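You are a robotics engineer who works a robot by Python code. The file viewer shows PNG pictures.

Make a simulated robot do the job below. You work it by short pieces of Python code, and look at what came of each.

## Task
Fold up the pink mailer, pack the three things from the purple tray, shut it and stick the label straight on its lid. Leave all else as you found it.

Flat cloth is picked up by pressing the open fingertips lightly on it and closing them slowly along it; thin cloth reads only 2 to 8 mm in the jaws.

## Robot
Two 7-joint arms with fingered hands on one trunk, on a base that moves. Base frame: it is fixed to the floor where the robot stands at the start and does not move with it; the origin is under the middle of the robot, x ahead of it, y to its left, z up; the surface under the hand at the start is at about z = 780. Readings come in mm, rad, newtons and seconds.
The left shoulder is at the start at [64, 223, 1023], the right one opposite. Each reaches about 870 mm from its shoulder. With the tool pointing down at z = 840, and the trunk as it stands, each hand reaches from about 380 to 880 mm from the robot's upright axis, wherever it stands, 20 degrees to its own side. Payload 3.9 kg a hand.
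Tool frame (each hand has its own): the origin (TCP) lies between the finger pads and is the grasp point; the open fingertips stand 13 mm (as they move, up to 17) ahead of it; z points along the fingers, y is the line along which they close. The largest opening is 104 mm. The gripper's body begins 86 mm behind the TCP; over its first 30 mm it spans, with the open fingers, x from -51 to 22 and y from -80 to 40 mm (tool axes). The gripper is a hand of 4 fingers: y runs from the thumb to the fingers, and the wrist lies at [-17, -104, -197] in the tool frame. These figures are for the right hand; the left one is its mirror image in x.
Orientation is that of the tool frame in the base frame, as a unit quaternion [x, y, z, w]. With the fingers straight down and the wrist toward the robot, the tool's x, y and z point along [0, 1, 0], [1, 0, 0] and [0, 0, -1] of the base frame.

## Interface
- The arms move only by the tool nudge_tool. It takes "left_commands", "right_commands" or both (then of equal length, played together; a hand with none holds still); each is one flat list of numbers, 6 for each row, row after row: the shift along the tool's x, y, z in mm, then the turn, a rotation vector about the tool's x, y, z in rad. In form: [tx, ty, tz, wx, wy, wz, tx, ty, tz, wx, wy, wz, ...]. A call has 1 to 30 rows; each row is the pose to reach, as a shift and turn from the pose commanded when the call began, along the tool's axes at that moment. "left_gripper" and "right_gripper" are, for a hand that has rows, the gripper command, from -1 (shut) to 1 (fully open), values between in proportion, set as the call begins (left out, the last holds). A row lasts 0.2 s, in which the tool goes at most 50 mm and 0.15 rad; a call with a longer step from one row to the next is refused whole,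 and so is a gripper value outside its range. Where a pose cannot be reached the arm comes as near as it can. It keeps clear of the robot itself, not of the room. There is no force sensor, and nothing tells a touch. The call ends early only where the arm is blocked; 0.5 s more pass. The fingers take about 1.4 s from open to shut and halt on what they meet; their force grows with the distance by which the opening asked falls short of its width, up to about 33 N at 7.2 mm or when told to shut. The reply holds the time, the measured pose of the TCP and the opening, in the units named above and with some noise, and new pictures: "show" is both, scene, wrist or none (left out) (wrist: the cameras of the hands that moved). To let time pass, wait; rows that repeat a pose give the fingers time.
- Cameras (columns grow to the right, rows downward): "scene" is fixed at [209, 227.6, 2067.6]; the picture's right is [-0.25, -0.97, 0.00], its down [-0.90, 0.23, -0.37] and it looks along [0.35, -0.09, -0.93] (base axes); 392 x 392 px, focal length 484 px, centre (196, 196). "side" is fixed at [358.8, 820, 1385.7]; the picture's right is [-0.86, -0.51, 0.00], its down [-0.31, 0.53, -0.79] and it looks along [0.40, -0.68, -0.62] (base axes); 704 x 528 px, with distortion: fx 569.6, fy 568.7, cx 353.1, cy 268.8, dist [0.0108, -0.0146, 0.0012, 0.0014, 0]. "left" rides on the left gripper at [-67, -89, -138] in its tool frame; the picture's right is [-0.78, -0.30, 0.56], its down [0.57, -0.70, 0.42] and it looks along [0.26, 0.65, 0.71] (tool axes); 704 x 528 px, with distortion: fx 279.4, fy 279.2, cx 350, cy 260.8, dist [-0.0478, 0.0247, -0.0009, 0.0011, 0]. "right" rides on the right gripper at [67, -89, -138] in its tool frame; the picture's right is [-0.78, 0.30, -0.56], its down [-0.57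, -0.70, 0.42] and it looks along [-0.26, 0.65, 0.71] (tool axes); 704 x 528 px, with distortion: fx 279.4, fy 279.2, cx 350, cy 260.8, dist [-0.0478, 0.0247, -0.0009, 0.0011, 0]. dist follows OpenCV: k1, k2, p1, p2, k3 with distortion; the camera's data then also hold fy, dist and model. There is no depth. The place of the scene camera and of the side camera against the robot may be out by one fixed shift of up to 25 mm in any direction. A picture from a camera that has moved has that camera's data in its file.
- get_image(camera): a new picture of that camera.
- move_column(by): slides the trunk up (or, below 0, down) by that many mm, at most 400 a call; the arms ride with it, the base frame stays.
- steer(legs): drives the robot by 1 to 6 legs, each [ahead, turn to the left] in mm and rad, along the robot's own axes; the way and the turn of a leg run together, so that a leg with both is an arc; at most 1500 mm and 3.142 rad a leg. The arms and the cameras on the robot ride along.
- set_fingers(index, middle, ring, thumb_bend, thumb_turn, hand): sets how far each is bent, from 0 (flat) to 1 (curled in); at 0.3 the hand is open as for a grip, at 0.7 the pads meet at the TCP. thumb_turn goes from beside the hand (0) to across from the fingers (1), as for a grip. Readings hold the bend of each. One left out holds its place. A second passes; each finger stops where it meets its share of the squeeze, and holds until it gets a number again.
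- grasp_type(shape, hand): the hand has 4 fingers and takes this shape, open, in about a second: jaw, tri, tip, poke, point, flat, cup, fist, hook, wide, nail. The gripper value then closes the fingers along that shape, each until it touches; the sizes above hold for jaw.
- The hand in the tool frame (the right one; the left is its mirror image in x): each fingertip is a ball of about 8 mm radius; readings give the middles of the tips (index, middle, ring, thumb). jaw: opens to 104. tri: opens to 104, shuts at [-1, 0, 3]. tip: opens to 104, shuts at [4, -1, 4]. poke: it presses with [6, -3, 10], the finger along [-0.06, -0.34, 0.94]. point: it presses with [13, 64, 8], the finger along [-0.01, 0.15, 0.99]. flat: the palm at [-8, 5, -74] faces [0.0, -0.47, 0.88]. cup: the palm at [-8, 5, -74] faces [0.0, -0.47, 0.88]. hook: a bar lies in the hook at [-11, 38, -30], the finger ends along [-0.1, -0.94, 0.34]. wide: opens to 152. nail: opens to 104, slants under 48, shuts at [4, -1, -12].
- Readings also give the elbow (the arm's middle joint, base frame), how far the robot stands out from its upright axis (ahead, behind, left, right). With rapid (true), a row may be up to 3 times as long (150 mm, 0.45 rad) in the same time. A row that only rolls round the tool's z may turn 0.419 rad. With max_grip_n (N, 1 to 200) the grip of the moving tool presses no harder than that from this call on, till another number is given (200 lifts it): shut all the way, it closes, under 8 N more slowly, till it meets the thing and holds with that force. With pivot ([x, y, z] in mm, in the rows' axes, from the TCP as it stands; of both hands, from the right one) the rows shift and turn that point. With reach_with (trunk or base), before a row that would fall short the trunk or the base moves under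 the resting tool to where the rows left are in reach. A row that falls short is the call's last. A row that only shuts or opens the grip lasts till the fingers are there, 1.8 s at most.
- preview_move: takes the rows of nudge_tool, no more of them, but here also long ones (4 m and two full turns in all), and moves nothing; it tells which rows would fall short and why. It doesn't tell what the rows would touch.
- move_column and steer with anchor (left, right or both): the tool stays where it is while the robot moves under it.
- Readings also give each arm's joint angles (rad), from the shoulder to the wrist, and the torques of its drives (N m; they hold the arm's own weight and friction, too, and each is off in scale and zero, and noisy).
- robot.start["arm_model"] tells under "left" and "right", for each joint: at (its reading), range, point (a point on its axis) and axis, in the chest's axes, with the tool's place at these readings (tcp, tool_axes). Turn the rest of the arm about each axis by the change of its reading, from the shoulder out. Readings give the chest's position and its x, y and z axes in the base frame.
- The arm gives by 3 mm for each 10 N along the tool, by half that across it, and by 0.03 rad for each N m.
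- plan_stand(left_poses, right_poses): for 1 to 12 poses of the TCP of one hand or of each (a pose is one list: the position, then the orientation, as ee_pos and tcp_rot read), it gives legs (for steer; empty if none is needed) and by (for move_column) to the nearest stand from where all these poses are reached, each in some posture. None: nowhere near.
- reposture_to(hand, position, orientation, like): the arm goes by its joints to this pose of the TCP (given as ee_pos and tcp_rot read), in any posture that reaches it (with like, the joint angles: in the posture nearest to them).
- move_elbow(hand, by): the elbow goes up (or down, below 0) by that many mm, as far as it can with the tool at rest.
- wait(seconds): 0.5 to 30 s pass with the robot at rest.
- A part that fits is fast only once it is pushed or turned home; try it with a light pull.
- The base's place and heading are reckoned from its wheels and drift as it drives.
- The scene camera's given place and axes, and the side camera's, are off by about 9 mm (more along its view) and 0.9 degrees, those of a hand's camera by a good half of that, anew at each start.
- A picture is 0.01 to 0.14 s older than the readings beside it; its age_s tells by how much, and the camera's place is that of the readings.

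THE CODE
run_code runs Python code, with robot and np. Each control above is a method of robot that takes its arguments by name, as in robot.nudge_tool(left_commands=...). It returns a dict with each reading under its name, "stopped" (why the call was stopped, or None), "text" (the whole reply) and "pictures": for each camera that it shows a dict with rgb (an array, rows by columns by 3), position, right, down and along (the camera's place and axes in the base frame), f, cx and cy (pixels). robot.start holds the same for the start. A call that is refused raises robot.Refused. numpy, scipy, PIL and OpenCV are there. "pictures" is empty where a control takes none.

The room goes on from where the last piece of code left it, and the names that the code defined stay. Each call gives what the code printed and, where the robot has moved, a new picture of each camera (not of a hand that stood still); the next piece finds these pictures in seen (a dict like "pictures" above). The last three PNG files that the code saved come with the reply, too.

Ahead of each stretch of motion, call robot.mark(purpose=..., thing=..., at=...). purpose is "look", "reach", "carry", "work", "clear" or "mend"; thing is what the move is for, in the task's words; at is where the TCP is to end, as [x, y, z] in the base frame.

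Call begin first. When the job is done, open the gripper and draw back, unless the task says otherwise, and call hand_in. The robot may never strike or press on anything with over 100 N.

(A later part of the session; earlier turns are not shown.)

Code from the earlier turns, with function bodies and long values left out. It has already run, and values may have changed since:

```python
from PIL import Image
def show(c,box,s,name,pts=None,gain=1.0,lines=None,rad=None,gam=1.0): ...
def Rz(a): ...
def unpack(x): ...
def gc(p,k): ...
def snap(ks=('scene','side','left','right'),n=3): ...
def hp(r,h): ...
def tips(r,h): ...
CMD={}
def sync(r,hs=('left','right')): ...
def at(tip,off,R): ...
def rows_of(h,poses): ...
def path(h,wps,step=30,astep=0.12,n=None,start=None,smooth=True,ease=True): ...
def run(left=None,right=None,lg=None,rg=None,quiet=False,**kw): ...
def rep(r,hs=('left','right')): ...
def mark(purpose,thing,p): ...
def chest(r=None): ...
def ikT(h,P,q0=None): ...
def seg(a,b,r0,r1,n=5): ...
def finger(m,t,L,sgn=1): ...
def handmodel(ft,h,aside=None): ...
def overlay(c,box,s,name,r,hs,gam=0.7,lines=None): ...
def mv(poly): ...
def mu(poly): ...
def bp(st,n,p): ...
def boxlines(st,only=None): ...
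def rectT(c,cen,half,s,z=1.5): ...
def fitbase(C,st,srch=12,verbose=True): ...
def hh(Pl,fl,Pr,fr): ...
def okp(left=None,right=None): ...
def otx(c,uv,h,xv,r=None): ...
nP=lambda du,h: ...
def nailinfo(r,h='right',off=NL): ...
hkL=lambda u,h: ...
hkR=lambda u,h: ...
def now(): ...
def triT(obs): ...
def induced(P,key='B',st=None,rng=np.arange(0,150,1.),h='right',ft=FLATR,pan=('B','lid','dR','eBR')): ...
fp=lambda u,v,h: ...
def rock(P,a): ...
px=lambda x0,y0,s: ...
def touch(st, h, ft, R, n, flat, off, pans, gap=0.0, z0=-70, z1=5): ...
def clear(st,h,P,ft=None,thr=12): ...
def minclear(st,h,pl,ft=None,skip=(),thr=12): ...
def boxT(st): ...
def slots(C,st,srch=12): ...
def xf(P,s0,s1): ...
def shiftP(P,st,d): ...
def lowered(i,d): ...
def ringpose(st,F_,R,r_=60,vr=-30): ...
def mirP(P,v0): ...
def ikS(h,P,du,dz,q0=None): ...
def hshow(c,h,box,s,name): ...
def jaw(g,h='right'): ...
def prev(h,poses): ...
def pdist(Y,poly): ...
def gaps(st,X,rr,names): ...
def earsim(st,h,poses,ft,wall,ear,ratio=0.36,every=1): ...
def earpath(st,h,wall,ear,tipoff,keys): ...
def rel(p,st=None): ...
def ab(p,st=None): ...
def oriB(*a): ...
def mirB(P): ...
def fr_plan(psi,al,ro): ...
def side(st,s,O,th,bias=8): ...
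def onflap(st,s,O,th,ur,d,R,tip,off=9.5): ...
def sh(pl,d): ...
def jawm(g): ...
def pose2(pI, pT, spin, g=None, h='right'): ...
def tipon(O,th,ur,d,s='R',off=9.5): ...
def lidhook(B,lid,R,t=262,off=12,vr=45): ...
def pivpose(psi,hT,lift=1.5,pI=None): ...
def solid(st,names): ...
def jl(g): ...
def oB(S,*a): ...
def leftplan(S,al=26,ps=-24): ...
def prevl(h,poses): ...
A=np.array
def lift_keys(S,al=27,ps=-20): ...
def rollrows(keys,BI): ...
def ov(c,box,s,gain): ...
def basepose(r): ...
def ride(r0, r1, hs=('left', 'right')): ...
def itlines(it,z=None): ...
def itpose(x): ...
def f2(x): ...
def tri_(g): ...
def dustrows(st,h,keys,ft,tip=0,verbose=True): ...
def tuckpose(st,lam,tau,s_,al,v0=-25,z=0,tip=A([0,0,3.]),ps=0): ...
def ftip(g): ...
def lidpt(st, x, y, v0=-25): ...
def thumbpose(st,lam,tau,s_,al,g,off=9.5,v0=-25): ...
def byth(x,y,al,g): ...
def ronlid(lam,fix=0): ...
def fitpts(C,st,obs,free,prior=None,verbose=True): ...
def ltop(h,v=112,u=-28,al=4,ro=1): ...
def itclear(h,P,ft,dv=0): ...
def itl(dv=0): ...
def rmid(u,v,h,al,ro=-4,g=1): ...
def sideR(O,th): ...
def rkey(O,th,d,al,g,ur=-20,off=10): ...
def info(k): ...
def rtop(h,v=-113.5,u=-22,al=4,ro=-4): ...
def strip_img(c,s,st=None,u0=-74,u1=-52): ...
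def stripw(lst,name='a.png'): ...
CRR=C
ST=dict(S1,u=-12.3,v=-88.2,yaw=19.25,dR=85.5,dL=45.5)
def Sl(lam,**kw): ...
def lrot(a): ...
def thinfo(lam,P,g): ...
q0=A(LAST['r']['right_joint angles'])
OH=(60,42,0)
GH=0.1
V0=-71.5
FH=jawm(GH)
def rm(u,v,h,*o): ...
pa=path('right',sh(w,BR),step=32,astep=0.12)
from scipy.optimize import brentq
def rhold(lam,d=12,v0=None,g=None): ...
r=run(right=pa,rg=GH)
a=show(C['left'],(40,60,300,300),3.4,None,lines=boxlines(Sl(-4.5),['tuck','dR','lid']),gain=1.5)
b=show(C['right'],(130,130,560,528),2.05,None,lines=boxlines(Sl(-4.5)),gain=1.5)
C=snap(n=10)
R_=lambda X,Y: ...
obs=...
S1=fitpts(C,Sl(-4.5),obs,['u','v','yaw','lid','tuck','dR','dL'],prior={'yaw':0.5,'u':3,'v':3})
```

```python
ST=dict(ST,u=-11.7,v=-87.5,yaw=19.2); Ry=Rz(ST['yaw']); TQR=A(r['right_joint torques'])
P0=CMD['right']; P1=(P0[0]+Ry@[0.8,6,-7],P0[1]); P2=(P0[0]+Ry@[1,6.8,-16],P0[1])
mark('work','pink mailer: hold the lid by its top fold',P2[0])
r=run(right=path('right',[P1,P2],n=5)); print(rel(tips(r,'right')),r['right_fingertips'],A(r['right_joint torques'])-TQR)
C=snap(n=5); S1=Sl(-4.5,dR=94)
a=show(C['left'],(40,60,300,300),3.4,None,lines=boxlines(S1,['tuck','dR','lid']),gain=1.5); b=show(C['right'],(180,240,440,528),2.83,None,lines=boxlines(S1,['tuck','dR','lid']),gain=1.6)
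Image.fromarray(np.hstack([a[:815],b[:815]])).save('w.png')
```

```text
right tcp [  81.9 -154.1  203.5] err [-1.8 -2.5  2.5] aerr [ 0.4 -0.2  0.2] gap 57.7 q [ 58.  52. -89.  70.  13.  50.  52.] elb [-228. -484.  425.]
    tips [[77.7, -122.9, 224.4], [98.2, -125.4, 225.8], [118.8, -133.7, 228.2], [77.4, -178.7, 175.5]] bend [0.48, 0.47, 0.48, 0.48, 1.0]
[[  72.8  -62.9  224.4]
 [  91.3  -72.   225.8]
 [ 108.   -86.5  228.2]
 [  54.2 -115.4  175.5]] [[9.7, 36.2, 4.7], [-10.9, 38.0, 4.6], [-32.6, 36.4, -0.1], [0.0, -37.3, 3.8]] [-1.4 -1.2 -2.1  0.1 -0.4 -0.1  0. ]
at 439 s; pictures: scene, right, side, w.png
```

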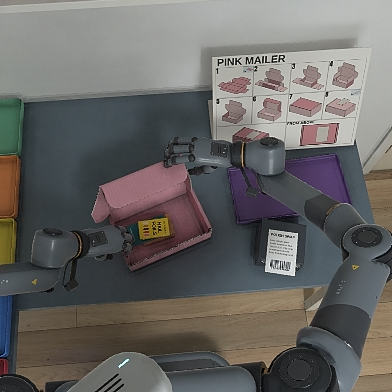

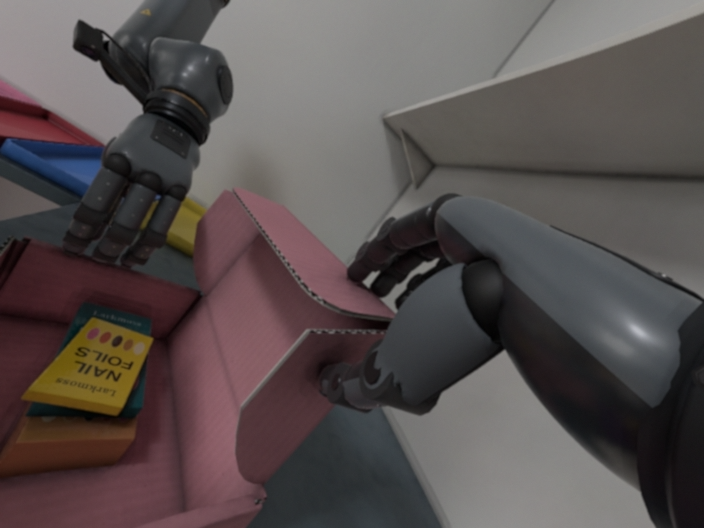

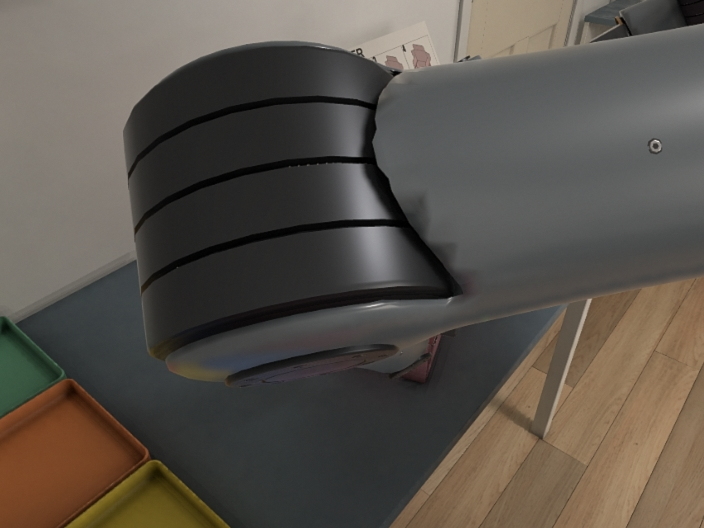

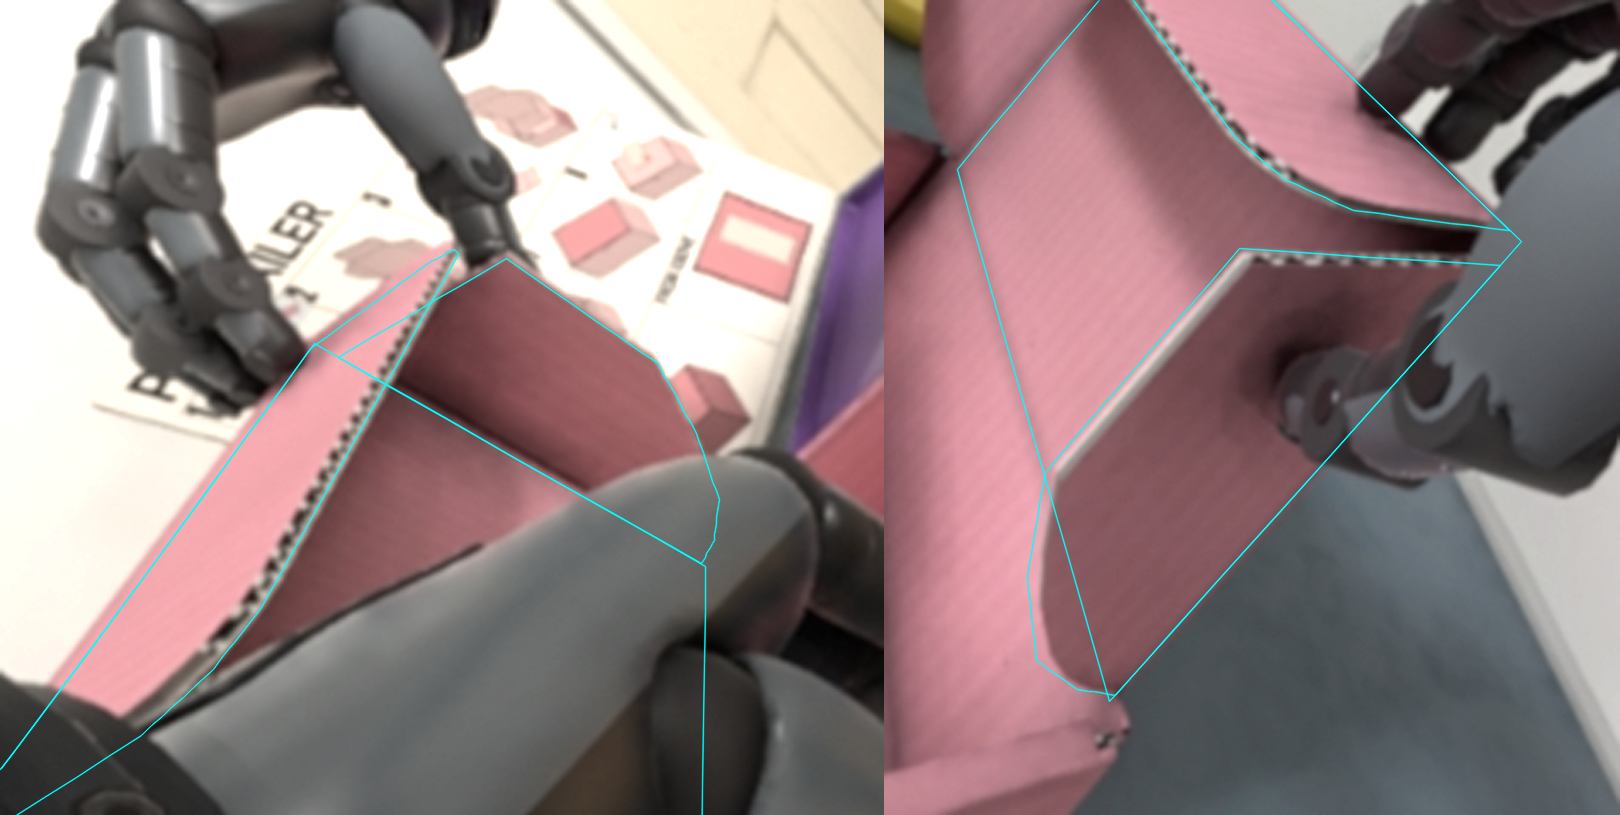

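```python
C=snap(n=12); T_=tips(r,'right')
a=show(C['left'],(75,130,165,210),10,None,gain=1.5,pts=T_,rad=8); b=show(C['right'],(335,245,425,325),10,None,gain=2.0,pts=T_,rad=8)
Image.fromarray(np.hstack([a,b])).save('w.png'); print(rel(C['left']['t']),rel(C['right']['t']))
```

```text
[-114.6  233.8  223. ] [ -71.6 -191.8  243.6]
at 439 s; pictures: w.png
```

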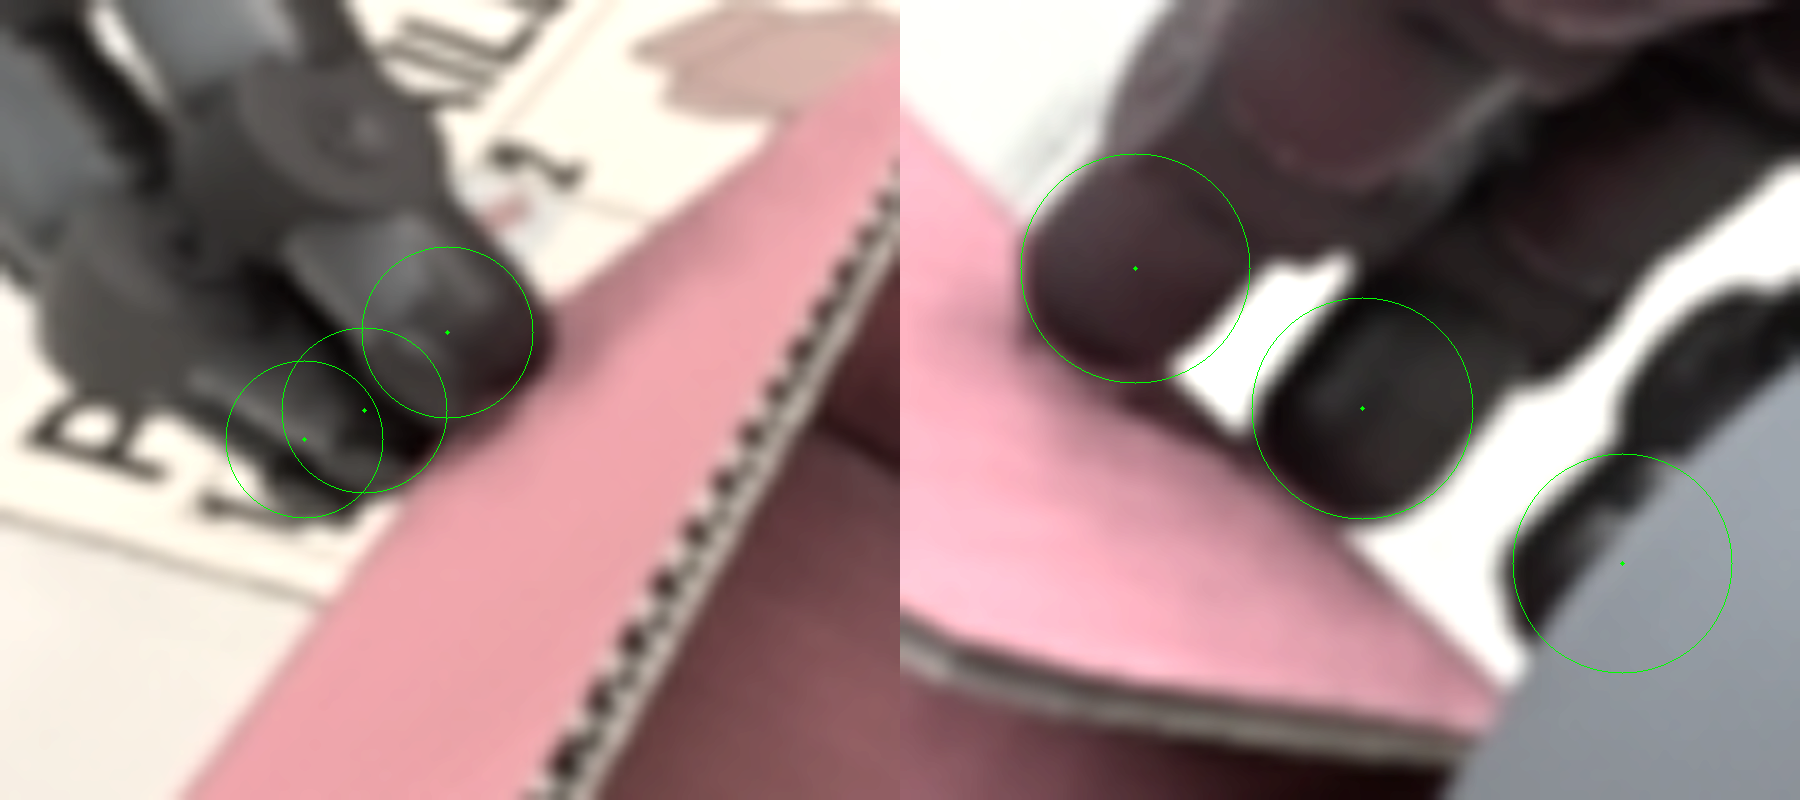

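```python
FL1=jl(1); OL=(-76,26,0)
def lflap(lam,phi,t_,s_,off=10,o=OL):
    S=Sl(lam,dL=phi); return at(bp(S,'dL',(147+t_,107+s_,-off)),FL1[0],oriB(*o))
def li(u,v,h,*o): return at(ab((u,v,h)),FL1[0],oriB(*o))
P0=CMD['left']
w=[(P0[0]+[0,0,22],P0[1]),li(-38,138,128,-86,12,1),li(8,180,148,-80,22,0),li(48,172,150,-77,26,0),lflap(-4.5,47,76,50,13)]
pa=path('left',w,step=28,astep=0.12)
w2=[lflap(-4.5,ph,76,s) for ph,s in ((55,49),(70,45),(82,42),(93,40))]
pb=path('left',w2,start=w[-1],step=10); print(len(pa),len(pb))
for i,P in enumerate(pa):
    f=jl(min(1,-0.5+0.28*i)); print(rel(P[0]+P[1]@f[0]),{k:v[:2] for k,v in clear(Sl(-4.5,dL=47),'left',P,f,20).items() if k[0]!='e'})
for P,ph in zip(w2,(55,70,82,93)): print(rel(P[0]+P[1]@FL1[0]),{k:v[:2] for k,v in clear(Sl(-4.5,dL=ph),'left',P,FL1,20).items()})
for lam in (10,25,38,45):
    P=lflap(lam,93,76+lam*0.3,40); print(lam,rel(P[0]+P[1]@FL1[0]),{k:v[:2] for k,v in clear(Sl(lam,dL=93),'left',P,FL1,30).items() if k[0]!='e'})
print(prevl('left',pa+pb+[lflap(l,93,76+l*.3,40) for l in (10,25,45)]))
```

```text
10 5
[-51.7 107.6  93.9] {'oL': (13.8, 'i11'), 'tL': (10.7, 'i11'), 'iL': (12.0, 'i11')}
[-51.5 104.2 104.1] {}
[-48.4 116.5 112.5] {}
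[-42.2 139.5 120.5] {}
[-31.2 158.7 130.3] {'dL': (17.7, 'r11')}
[ -8.6 175.3 142.1] {}
[ 12.3 179.6 148.4] {}
[ 36.2 174.9 149.2] {'dL': (14.9, 'i11')}
[ 52.  168.6 150.1] {'dL': (13.5, 'i11')}
[ 56.7 150.6 150.8] {'dL': (3.5, 'i11')}
[ 50.  143.3 151.3] {'dL': (0.5, 'i11')}
[ 45.6 131.8 151.7] {'dL': (0.5, 'i11')}
[ 44.2 122.7 151.8] {'lid': (19.1, 'm11'), 'dL': (0.5, 'i11')}
[ 44.  114.9 151.8] {'lid': (13.2, 'r11'), 'dL': (0.5, 'i11')}
10 [ 22.  114.9 143.8] {'lid': (13.3, 'r11'), 'dL': (0.5, 'i11')}
25 [  2.7 114.9 131.6] {'lid': (13.0, 'r11'), 'dL': (0.5, 'i11')}
38 [-11.1 114.9 117. ] {'lid': (12.9, 'r11'), 'dL': (0.5, 'i11')}
45 [-17.3 114.9 107.7] {'oL': (25.6, 'm11'), 'tL': (24.2, 'i11'), 'iL': (25.8, 'i11'), 'lid': (13.3, 'r11'), 'dL': (0.5, 'i11')}
ok
at 439 s; pictures: scene, side
```

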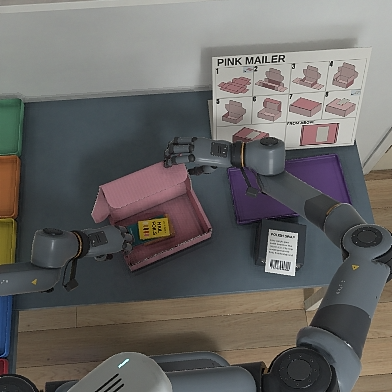

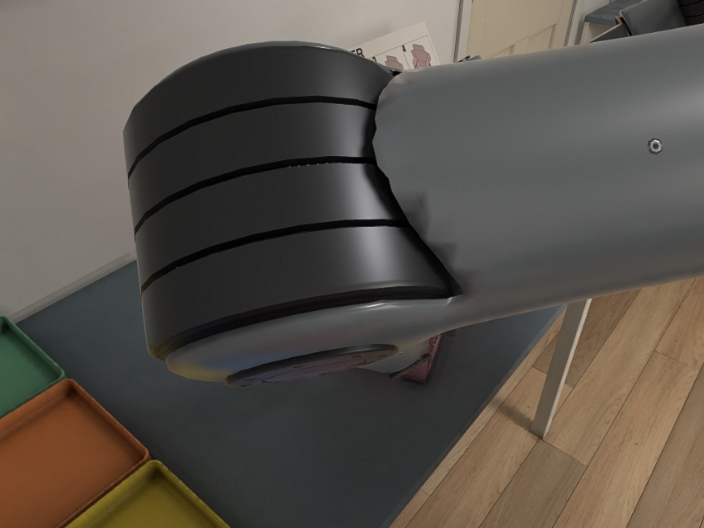

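```python
BL=A([1.2,-4.8,-2.2])
P0=CMD['left']; PR=CMD['right']
r=run(right=path('right',[(PR[0]+[0,0,-3.3],PR[1])],n=2),left=[P0,(P0[0]+[0,0,5],P0[1]),(P0[0]+[0,0,15],P0[1])]); print(rel(tips(r,'right'))[:2],A(r['right_joint torques'])-TQR)
pa=path('left',sh(w[1:],BL),step=28,astep=0.12); pb=path('left',sh(w2,BL),start=pa[-1],step=10)
mark('reach','pink mailer: left dust flap',pa[-1][0])
r=run(left=pa,lg=1,quiet=True); print(rel(tips(r,'left'))[0],r['left_finger_gap'])
C=snap(n=6); S1=Sl(-4.5,dR=93,dL=47)
stripw((('R',CRR['right'],'R'),))
a=show(C['left'],(200,130,600,528),2.05,None,lines=boxlines(S1),gain=1.5); b=show(C['right'],(60,130,460,528),2.05,None,lines=boxlines(S1),gain=1.6)
Image.fromarray(np.hstack([a[:815],b[:815]])).save('w.png')
```

```text
left tcp [-94.5  21.9  96.7] err [0.8 2.1 3.4] aerr [0.  0.3 0.1] gap 26.5 q [  73.   70. -119.  117.   19.   -2.   46.] elb [-265.  353.  515.]
    tips [[-95.8, -0.6, 94.2], [-75.9, 4.3, 93.7], [-58.4, 12.6, 97.8], [-101.6, 41.9, 91.8]] bend [0.6, 0.58, 0.6, 0.6, 1.0]
right tcp [  84.  -155.   200.9] err [ 0.3 -3.4  3.2] aerr [ 0.7 -0.4  0.3] gap 56.6 q [ 57.  52. -89.  69.  14.  50.  52.] elb [-231. -486.  423.]
    tips [[79.1, -123.8, 223.0], [100.2, -126.4, 224.9], [118.9, -136.2, 223.3], [79.8, -177.3, 176.6]] bend [0.47, 0.46, 0.51, 0.5, 1.0]
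[[ 73.9 -64.1 223. ]
 [ 92.9 -73.6 224.9]] [-2.7 -1.3 -4.9 -0.2 -0.9 -0.4  0. ]
[ 56.3 149.7 150. ] 104.1
R [(114.1, 1.92), (122.9, 1.84)]
at 442 s; pictures: scene, left, side, a.png, w.png
```

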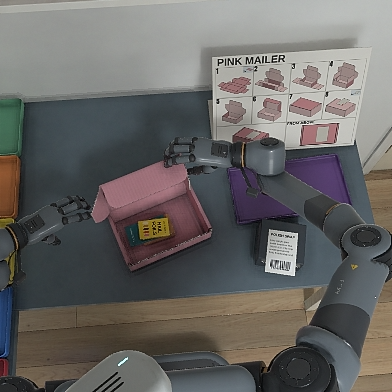

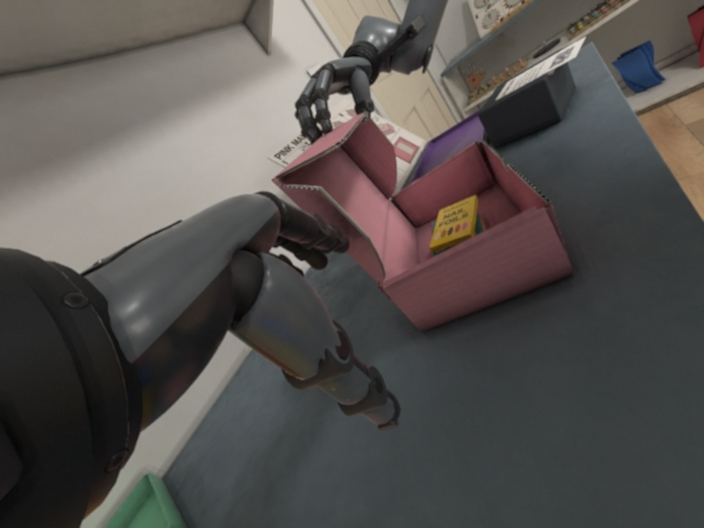

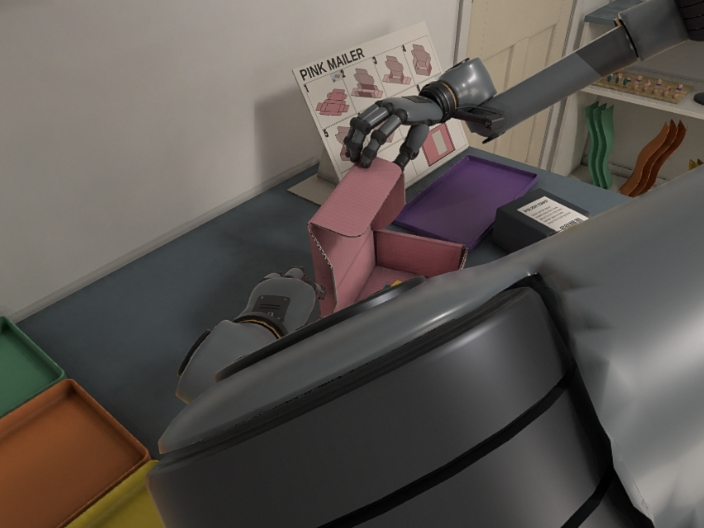

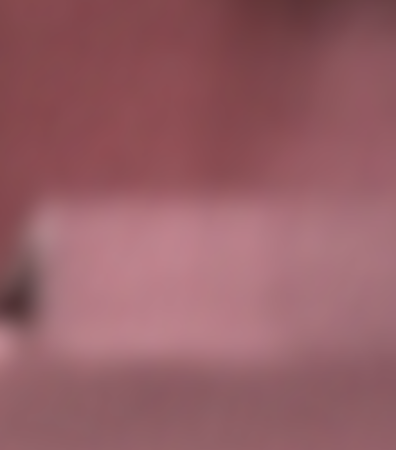

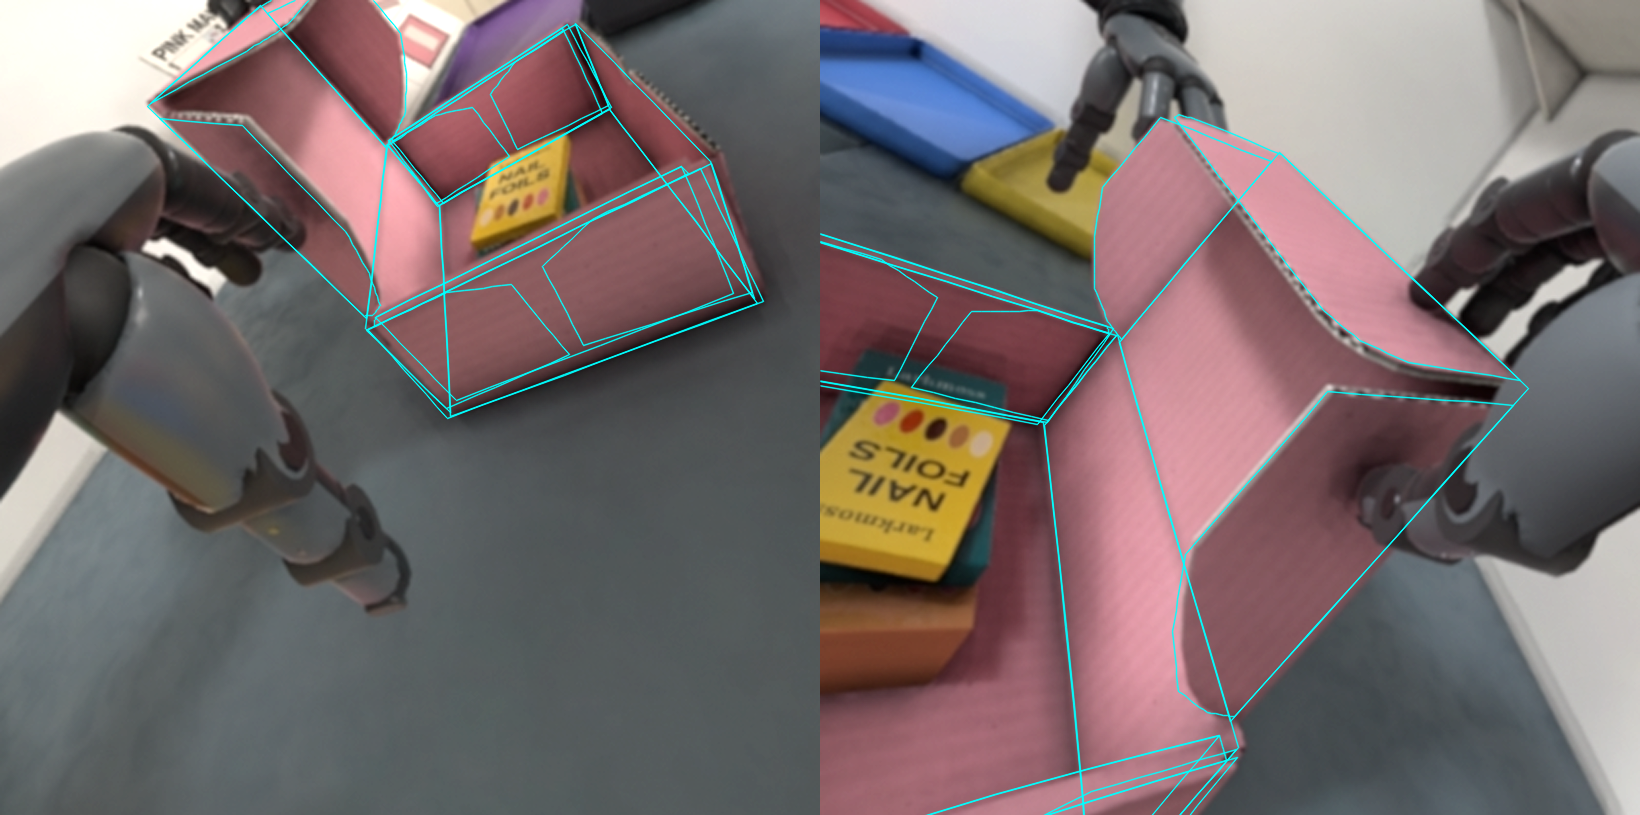

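```python
mark('work','pink mailer: left dust flap in',pb[-1][0])
r=run(left=pb); print(rel(tips(r,'left'))[0]); rep(r,('right',)); print(rel(tips(r,'right')),A(r['right_joint torques'])-TQR)
C=snap(n=6); S1=Sl(-4.5,dR=94,dL=93)
a=show(C['left'],(230,60,630,400),2.4,None,lines=boxlines(S1,['lid','dL','dR','tL','tR','F']),gain=1.5); b=show(C['right'],(130,160,460,528),2.22,None,lines=boxlines(S1,['lid','dL','dR','tL','tR']),gain=1.6)
Image.fromarray(np.hstack([a[:815],b[:815]])).save('w.png')
```

```text
left tcp [-27.5  87.7 127.9] err [-0.4  4.   0.9] aerr [-0.4  0.4  0.1] gap 102.9 q [ 41.  79. -86. 110.  37.  16.  24.] elb [-347.  401.  469.]
    tips [[-9.2, 37.3, 148.5], [12.9, 48.1, 150.2], [31.3, 62.5, 152.3], [-57.3, 132.5, 101.2]] bend [0.32, 0.3, 0.3, 0.29, 0.98]
[ 43.3 117.  148.5]
right tcp [  82.7 -154.3  202. ] err [-1.  -2.7  4.3] aerr [ 0.7 -0.3  0.4] gap 56.6 q [ 57.  52. -89.  69.  14.  50.  52.] elb [-230. -483.  422.]
    tips [[77.9, -123.1, 224.1], [99.2, -124.5, 226.7], [118.0, -136.7, 223.5], [79.0, -176.8, 176.2]] bend [0.47, 0.46, 0.51, 0.49, 1.0]
[[  72.9  -63.1  224.1]
 [  92.6  -71.4  226.7]
 [ 106.3  -89.1  223.5]
 [  56.3 -114.2  176.2]] [-2.8 -1.5 -4.6 -0.1 -0.8 -0.4 -0.1]
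at 444 s; pictures: scene, right, left, side, w.png
```

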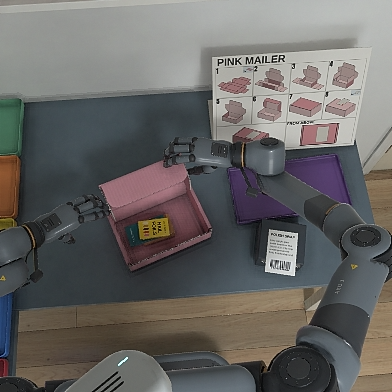

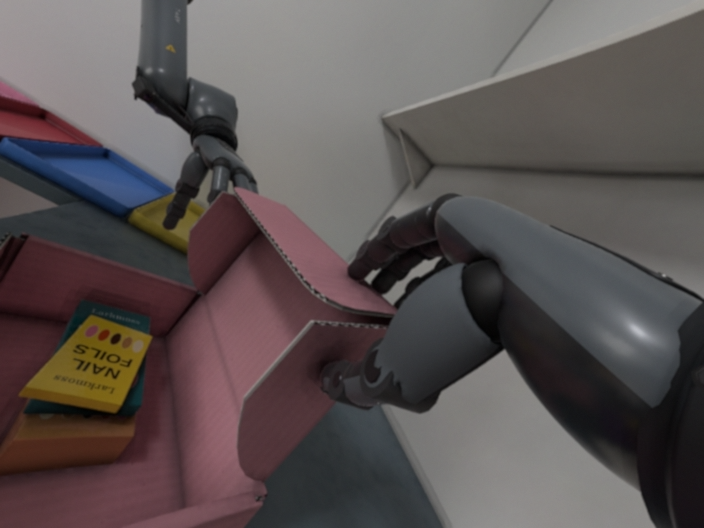

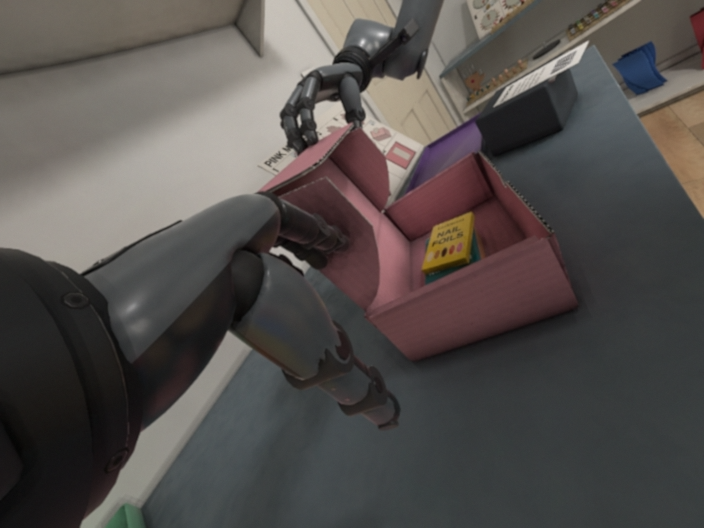

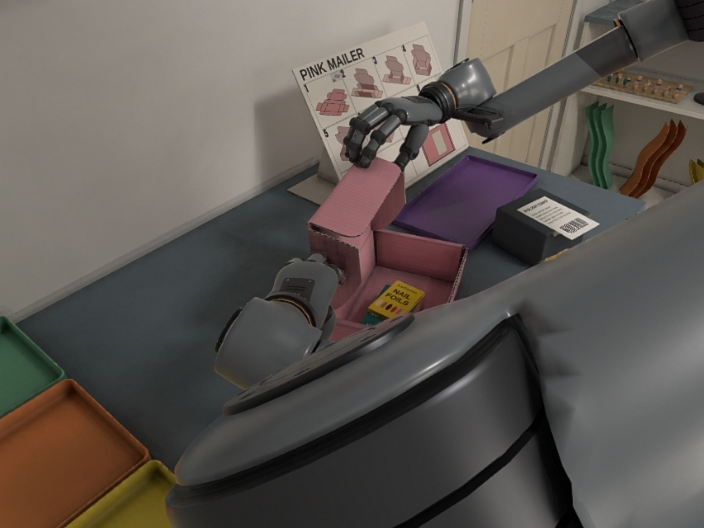

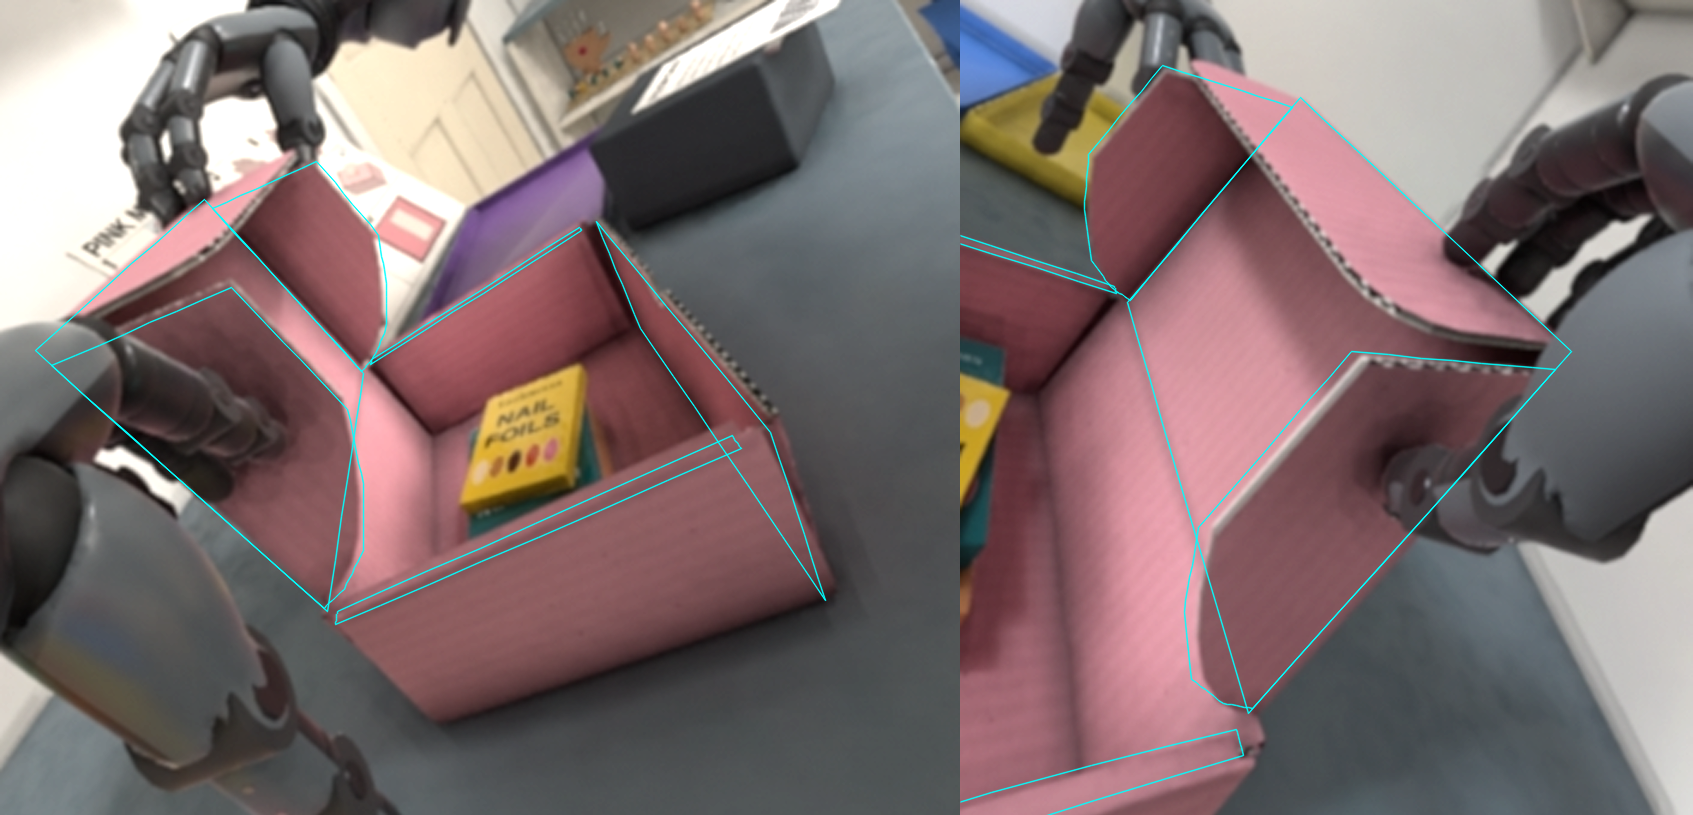

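```python
C=snap(n=12); L_=px(230,60,2.4); R_=lambda X,Y:A([130+(X-960)/2.22,160+Y/2.22])
obs=[('left','dL',(263,171.5),L_(230,283)),('left','dL',(210,171.5),L_(343,402)),('left','dR',(263,-171.5),L_(315,162)),('left','dR',(210,-171.5),L_(378,237)),('left','oL',(76,118,-1.5),L_(437,720)),('left','oL',(-76,118,-1.5),L_(835,590)),('left','oL',(76,192,-1.5),L_(332,620)),('left','oL',(-76,192,-1.5),L_(775,432)),('left','F',(-147,-115),L_(597,222)),
('right','dL',(263,171.5),R_(1165,70)),('right','dL',(210,171.5),R_(1093,157)),('right','dR',(263,-171.5),R_(1362,357)),('right','dR',(210,-171.5),R_(1213,535)),('right','iL',(72,199),R_(1113,290)),('right','base',(72.5,109.5,1.5),R_(1042,392)),('right','oR',(76,-192),R_(1260,745))]
S2=fitpts(C,S1,obs,['u','v','yaw','lid','dR','dL'],prior={'yaw':2})
print(rel(tips(r,'left'),S2)[0],rel(tips(r,'right'),S2)[[1,3]])
show(C['scene'],(90,150,215,280),8,'c.png',gain=1.4)
show(C['side'],(290,150,480,340),5,'s.png',gain=1.5,lines=boxlines(S2,['lid','dL','dR']))
```

```text
{'u': -11.5, 'v': -89.6, 'yaw': 20.0, 'lid': -2.1, 'dR': 93.5, 'dL': 95.0} res [1.1 2.4 1.2 1.6 5.2 4.7 3.  5.4 1.6 1.4 1.6 2.6 1.  1.5 2.8 4.5]
[ 45.5 118.4 148.5] [[  92.1  -70.7  226.7]
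 [  55.2 -113.   176.2]]
at 444 s; pictures: c.png, s.png
```

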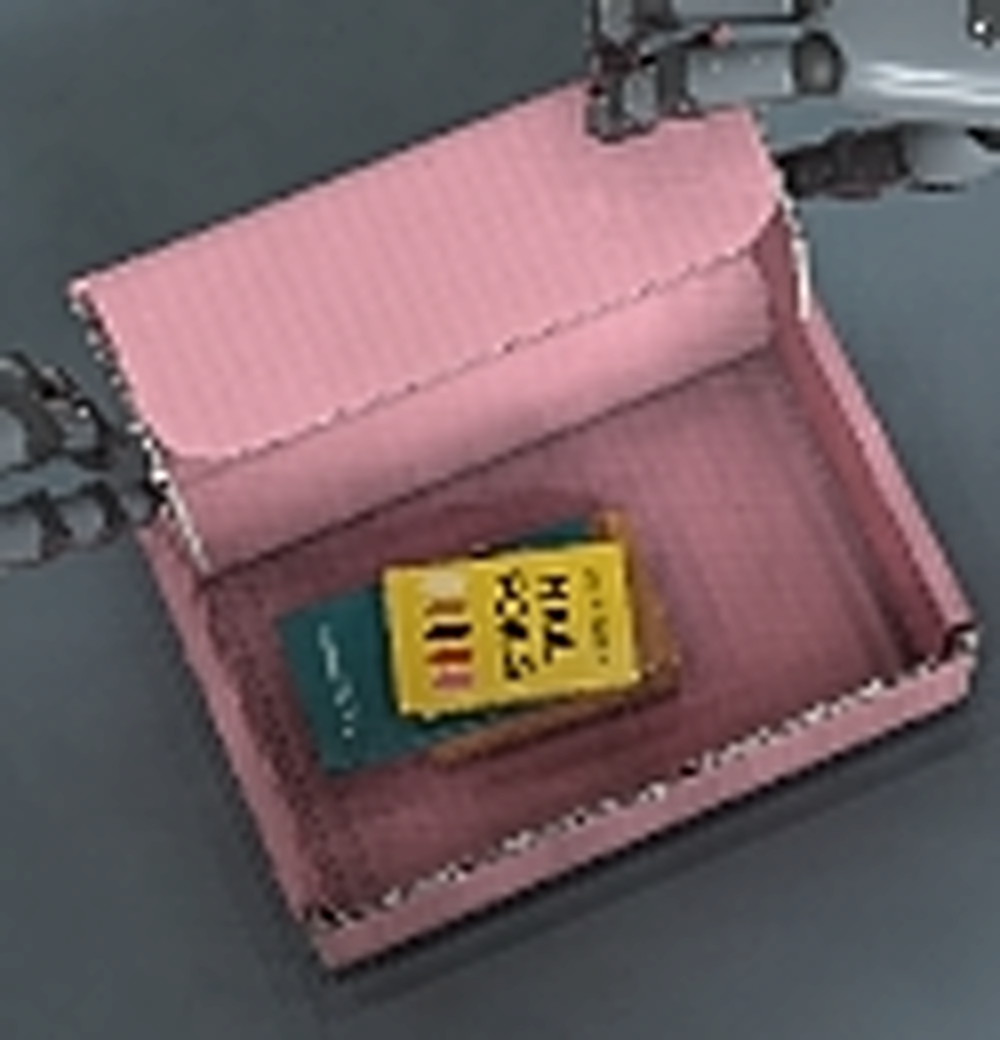

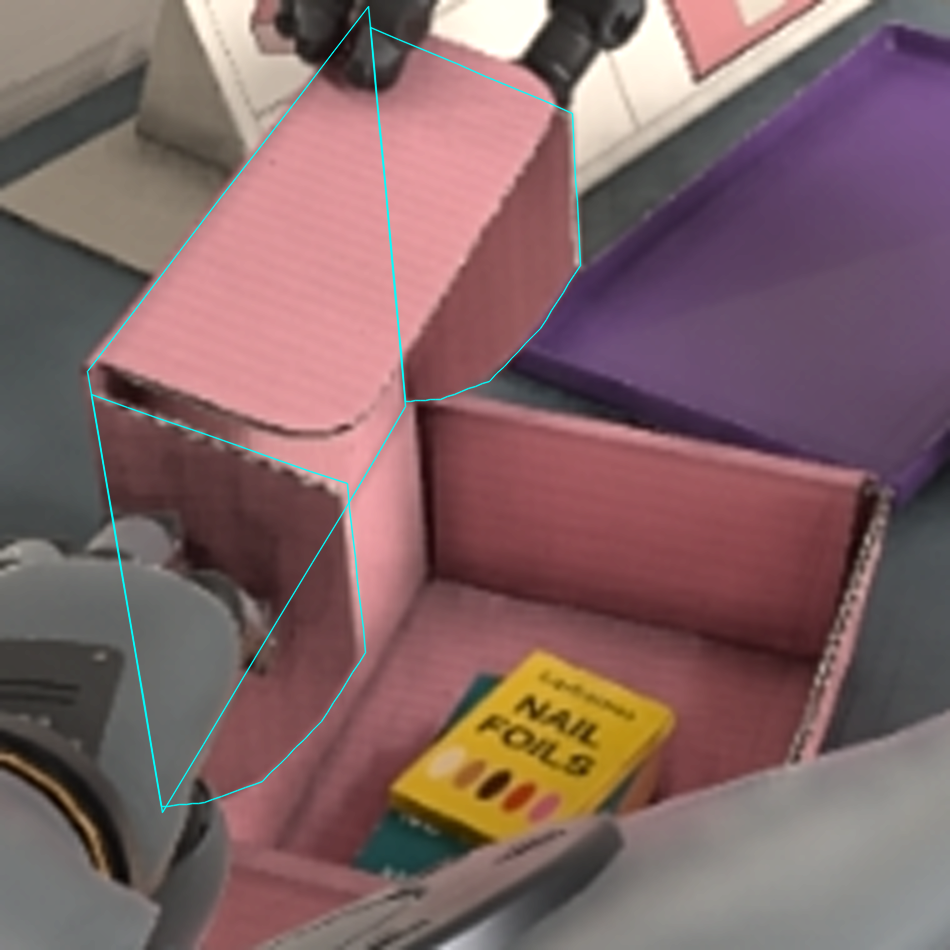

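```python
ST=dict(ST,u=-11.5,v=-88.8,yaw=19.7); Ry=Rz(ST['yaw']); L0=-5.3
bias=A([1.2,2.8,-1.5]); off0=CMD['right'][0]-rhold(L0)[0]-bias; dR0=CMD['right'][1]@rhold(L0)[1].T; print(off0@Ry)
def RH(lam,extra=0):
    P=rhold(lam); return (P[0]+bias+lrot(lam-L0)@(off0+[0,0,-extra]),P[1])
offL=CMD['left'][0]-lflap(L0,93,76,40)[0]; print(offL@Ry)
def LH(lam,dv=-2.2): P=lflap(lam,93,76+0.3*(lam-L0),40); return (P[0]+offL+Ry@[0,dv,0],P[1])
lams=[-4.5,-2,2,7,12,17,21,24,25]
pr_=[RH(l,0.6) for l in lams]; pl_=[LH(l) for l in lams]
if okp(left=pl_,right=pr_):
    mark('work','pink mailer: lid forward, dust flaps inside',pr_[-1][0])
    r=run(left=pl_,right=pr_); print(rel(tips(r,'left'))[0],rel(tips(r,'right')),A(r['right_joint torques'])-TQR)
    C=snap(n=6); S1=Sl(25,dR=94,dL=93)
    a=show(C['left'],(230,60,630,400),2.4,None,lines=boxlines(S1,['lid']),gain=1.5); b=show(C['right'],(130,160,460,528),2.22,None,lines=boxlines(S1,['lid']),gain=1.6)
    Image.fromarray(np.hstack([a[:815],b[:815]])).save('w.png'); show(C['side'],(290,170,480,360),5,'s.png',gain=1.5)
```

```text
[-2.3 -1.7 -8.6]
[ 0.1 -4.  -2.7]
left tcp [-67.   68.5 108.4] err [0.  1.4 0.7] aerr [-0.2  0.3 -0.1] gap 100.5 q [ 26.  78. -72. 117.  39.   9.  14.] elb [-383.  404.  442.]
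    tips [[-49.7, 19.7, 129.5], [-26.4, 29.1, 130.7], [-8.0, 43.6, 132.8], [-97.1, 113.2, 81.8]] bend [0.35, 0.3, 0.3, 0.29, 0.98]
right tcp [  16.1 -178.4  181. ] err [-2.3 -3.5  3.5] aerr [ 0.7 -0.4  0.3] gap 57.7 q [ 41.  60. -79.  85.  16.  51.  24.] elb [-291. -531.  394.]
    tips [[4.7, -150.5, 203.1], [24.1, -150.0, 213.7], [42.9, -163.8, 213.9], [20.7, -198.0, 153.0]] bend [0.48, 0.44, 0.51, 0.49, 1.0]
[  0.6 115.  129.5] [[  -5.5  -63.6  203.1]
 [  12.9  -69.6  213.7]
 [  26.   -88.9  213.9]
 [  -6.5 -113.7  153. ]] [-6.  -1.2 -5.5  0.9 -1.1 -0.7  0. ]
at 447 s; pictures: scene, right, left, side, w.png, s.png
```

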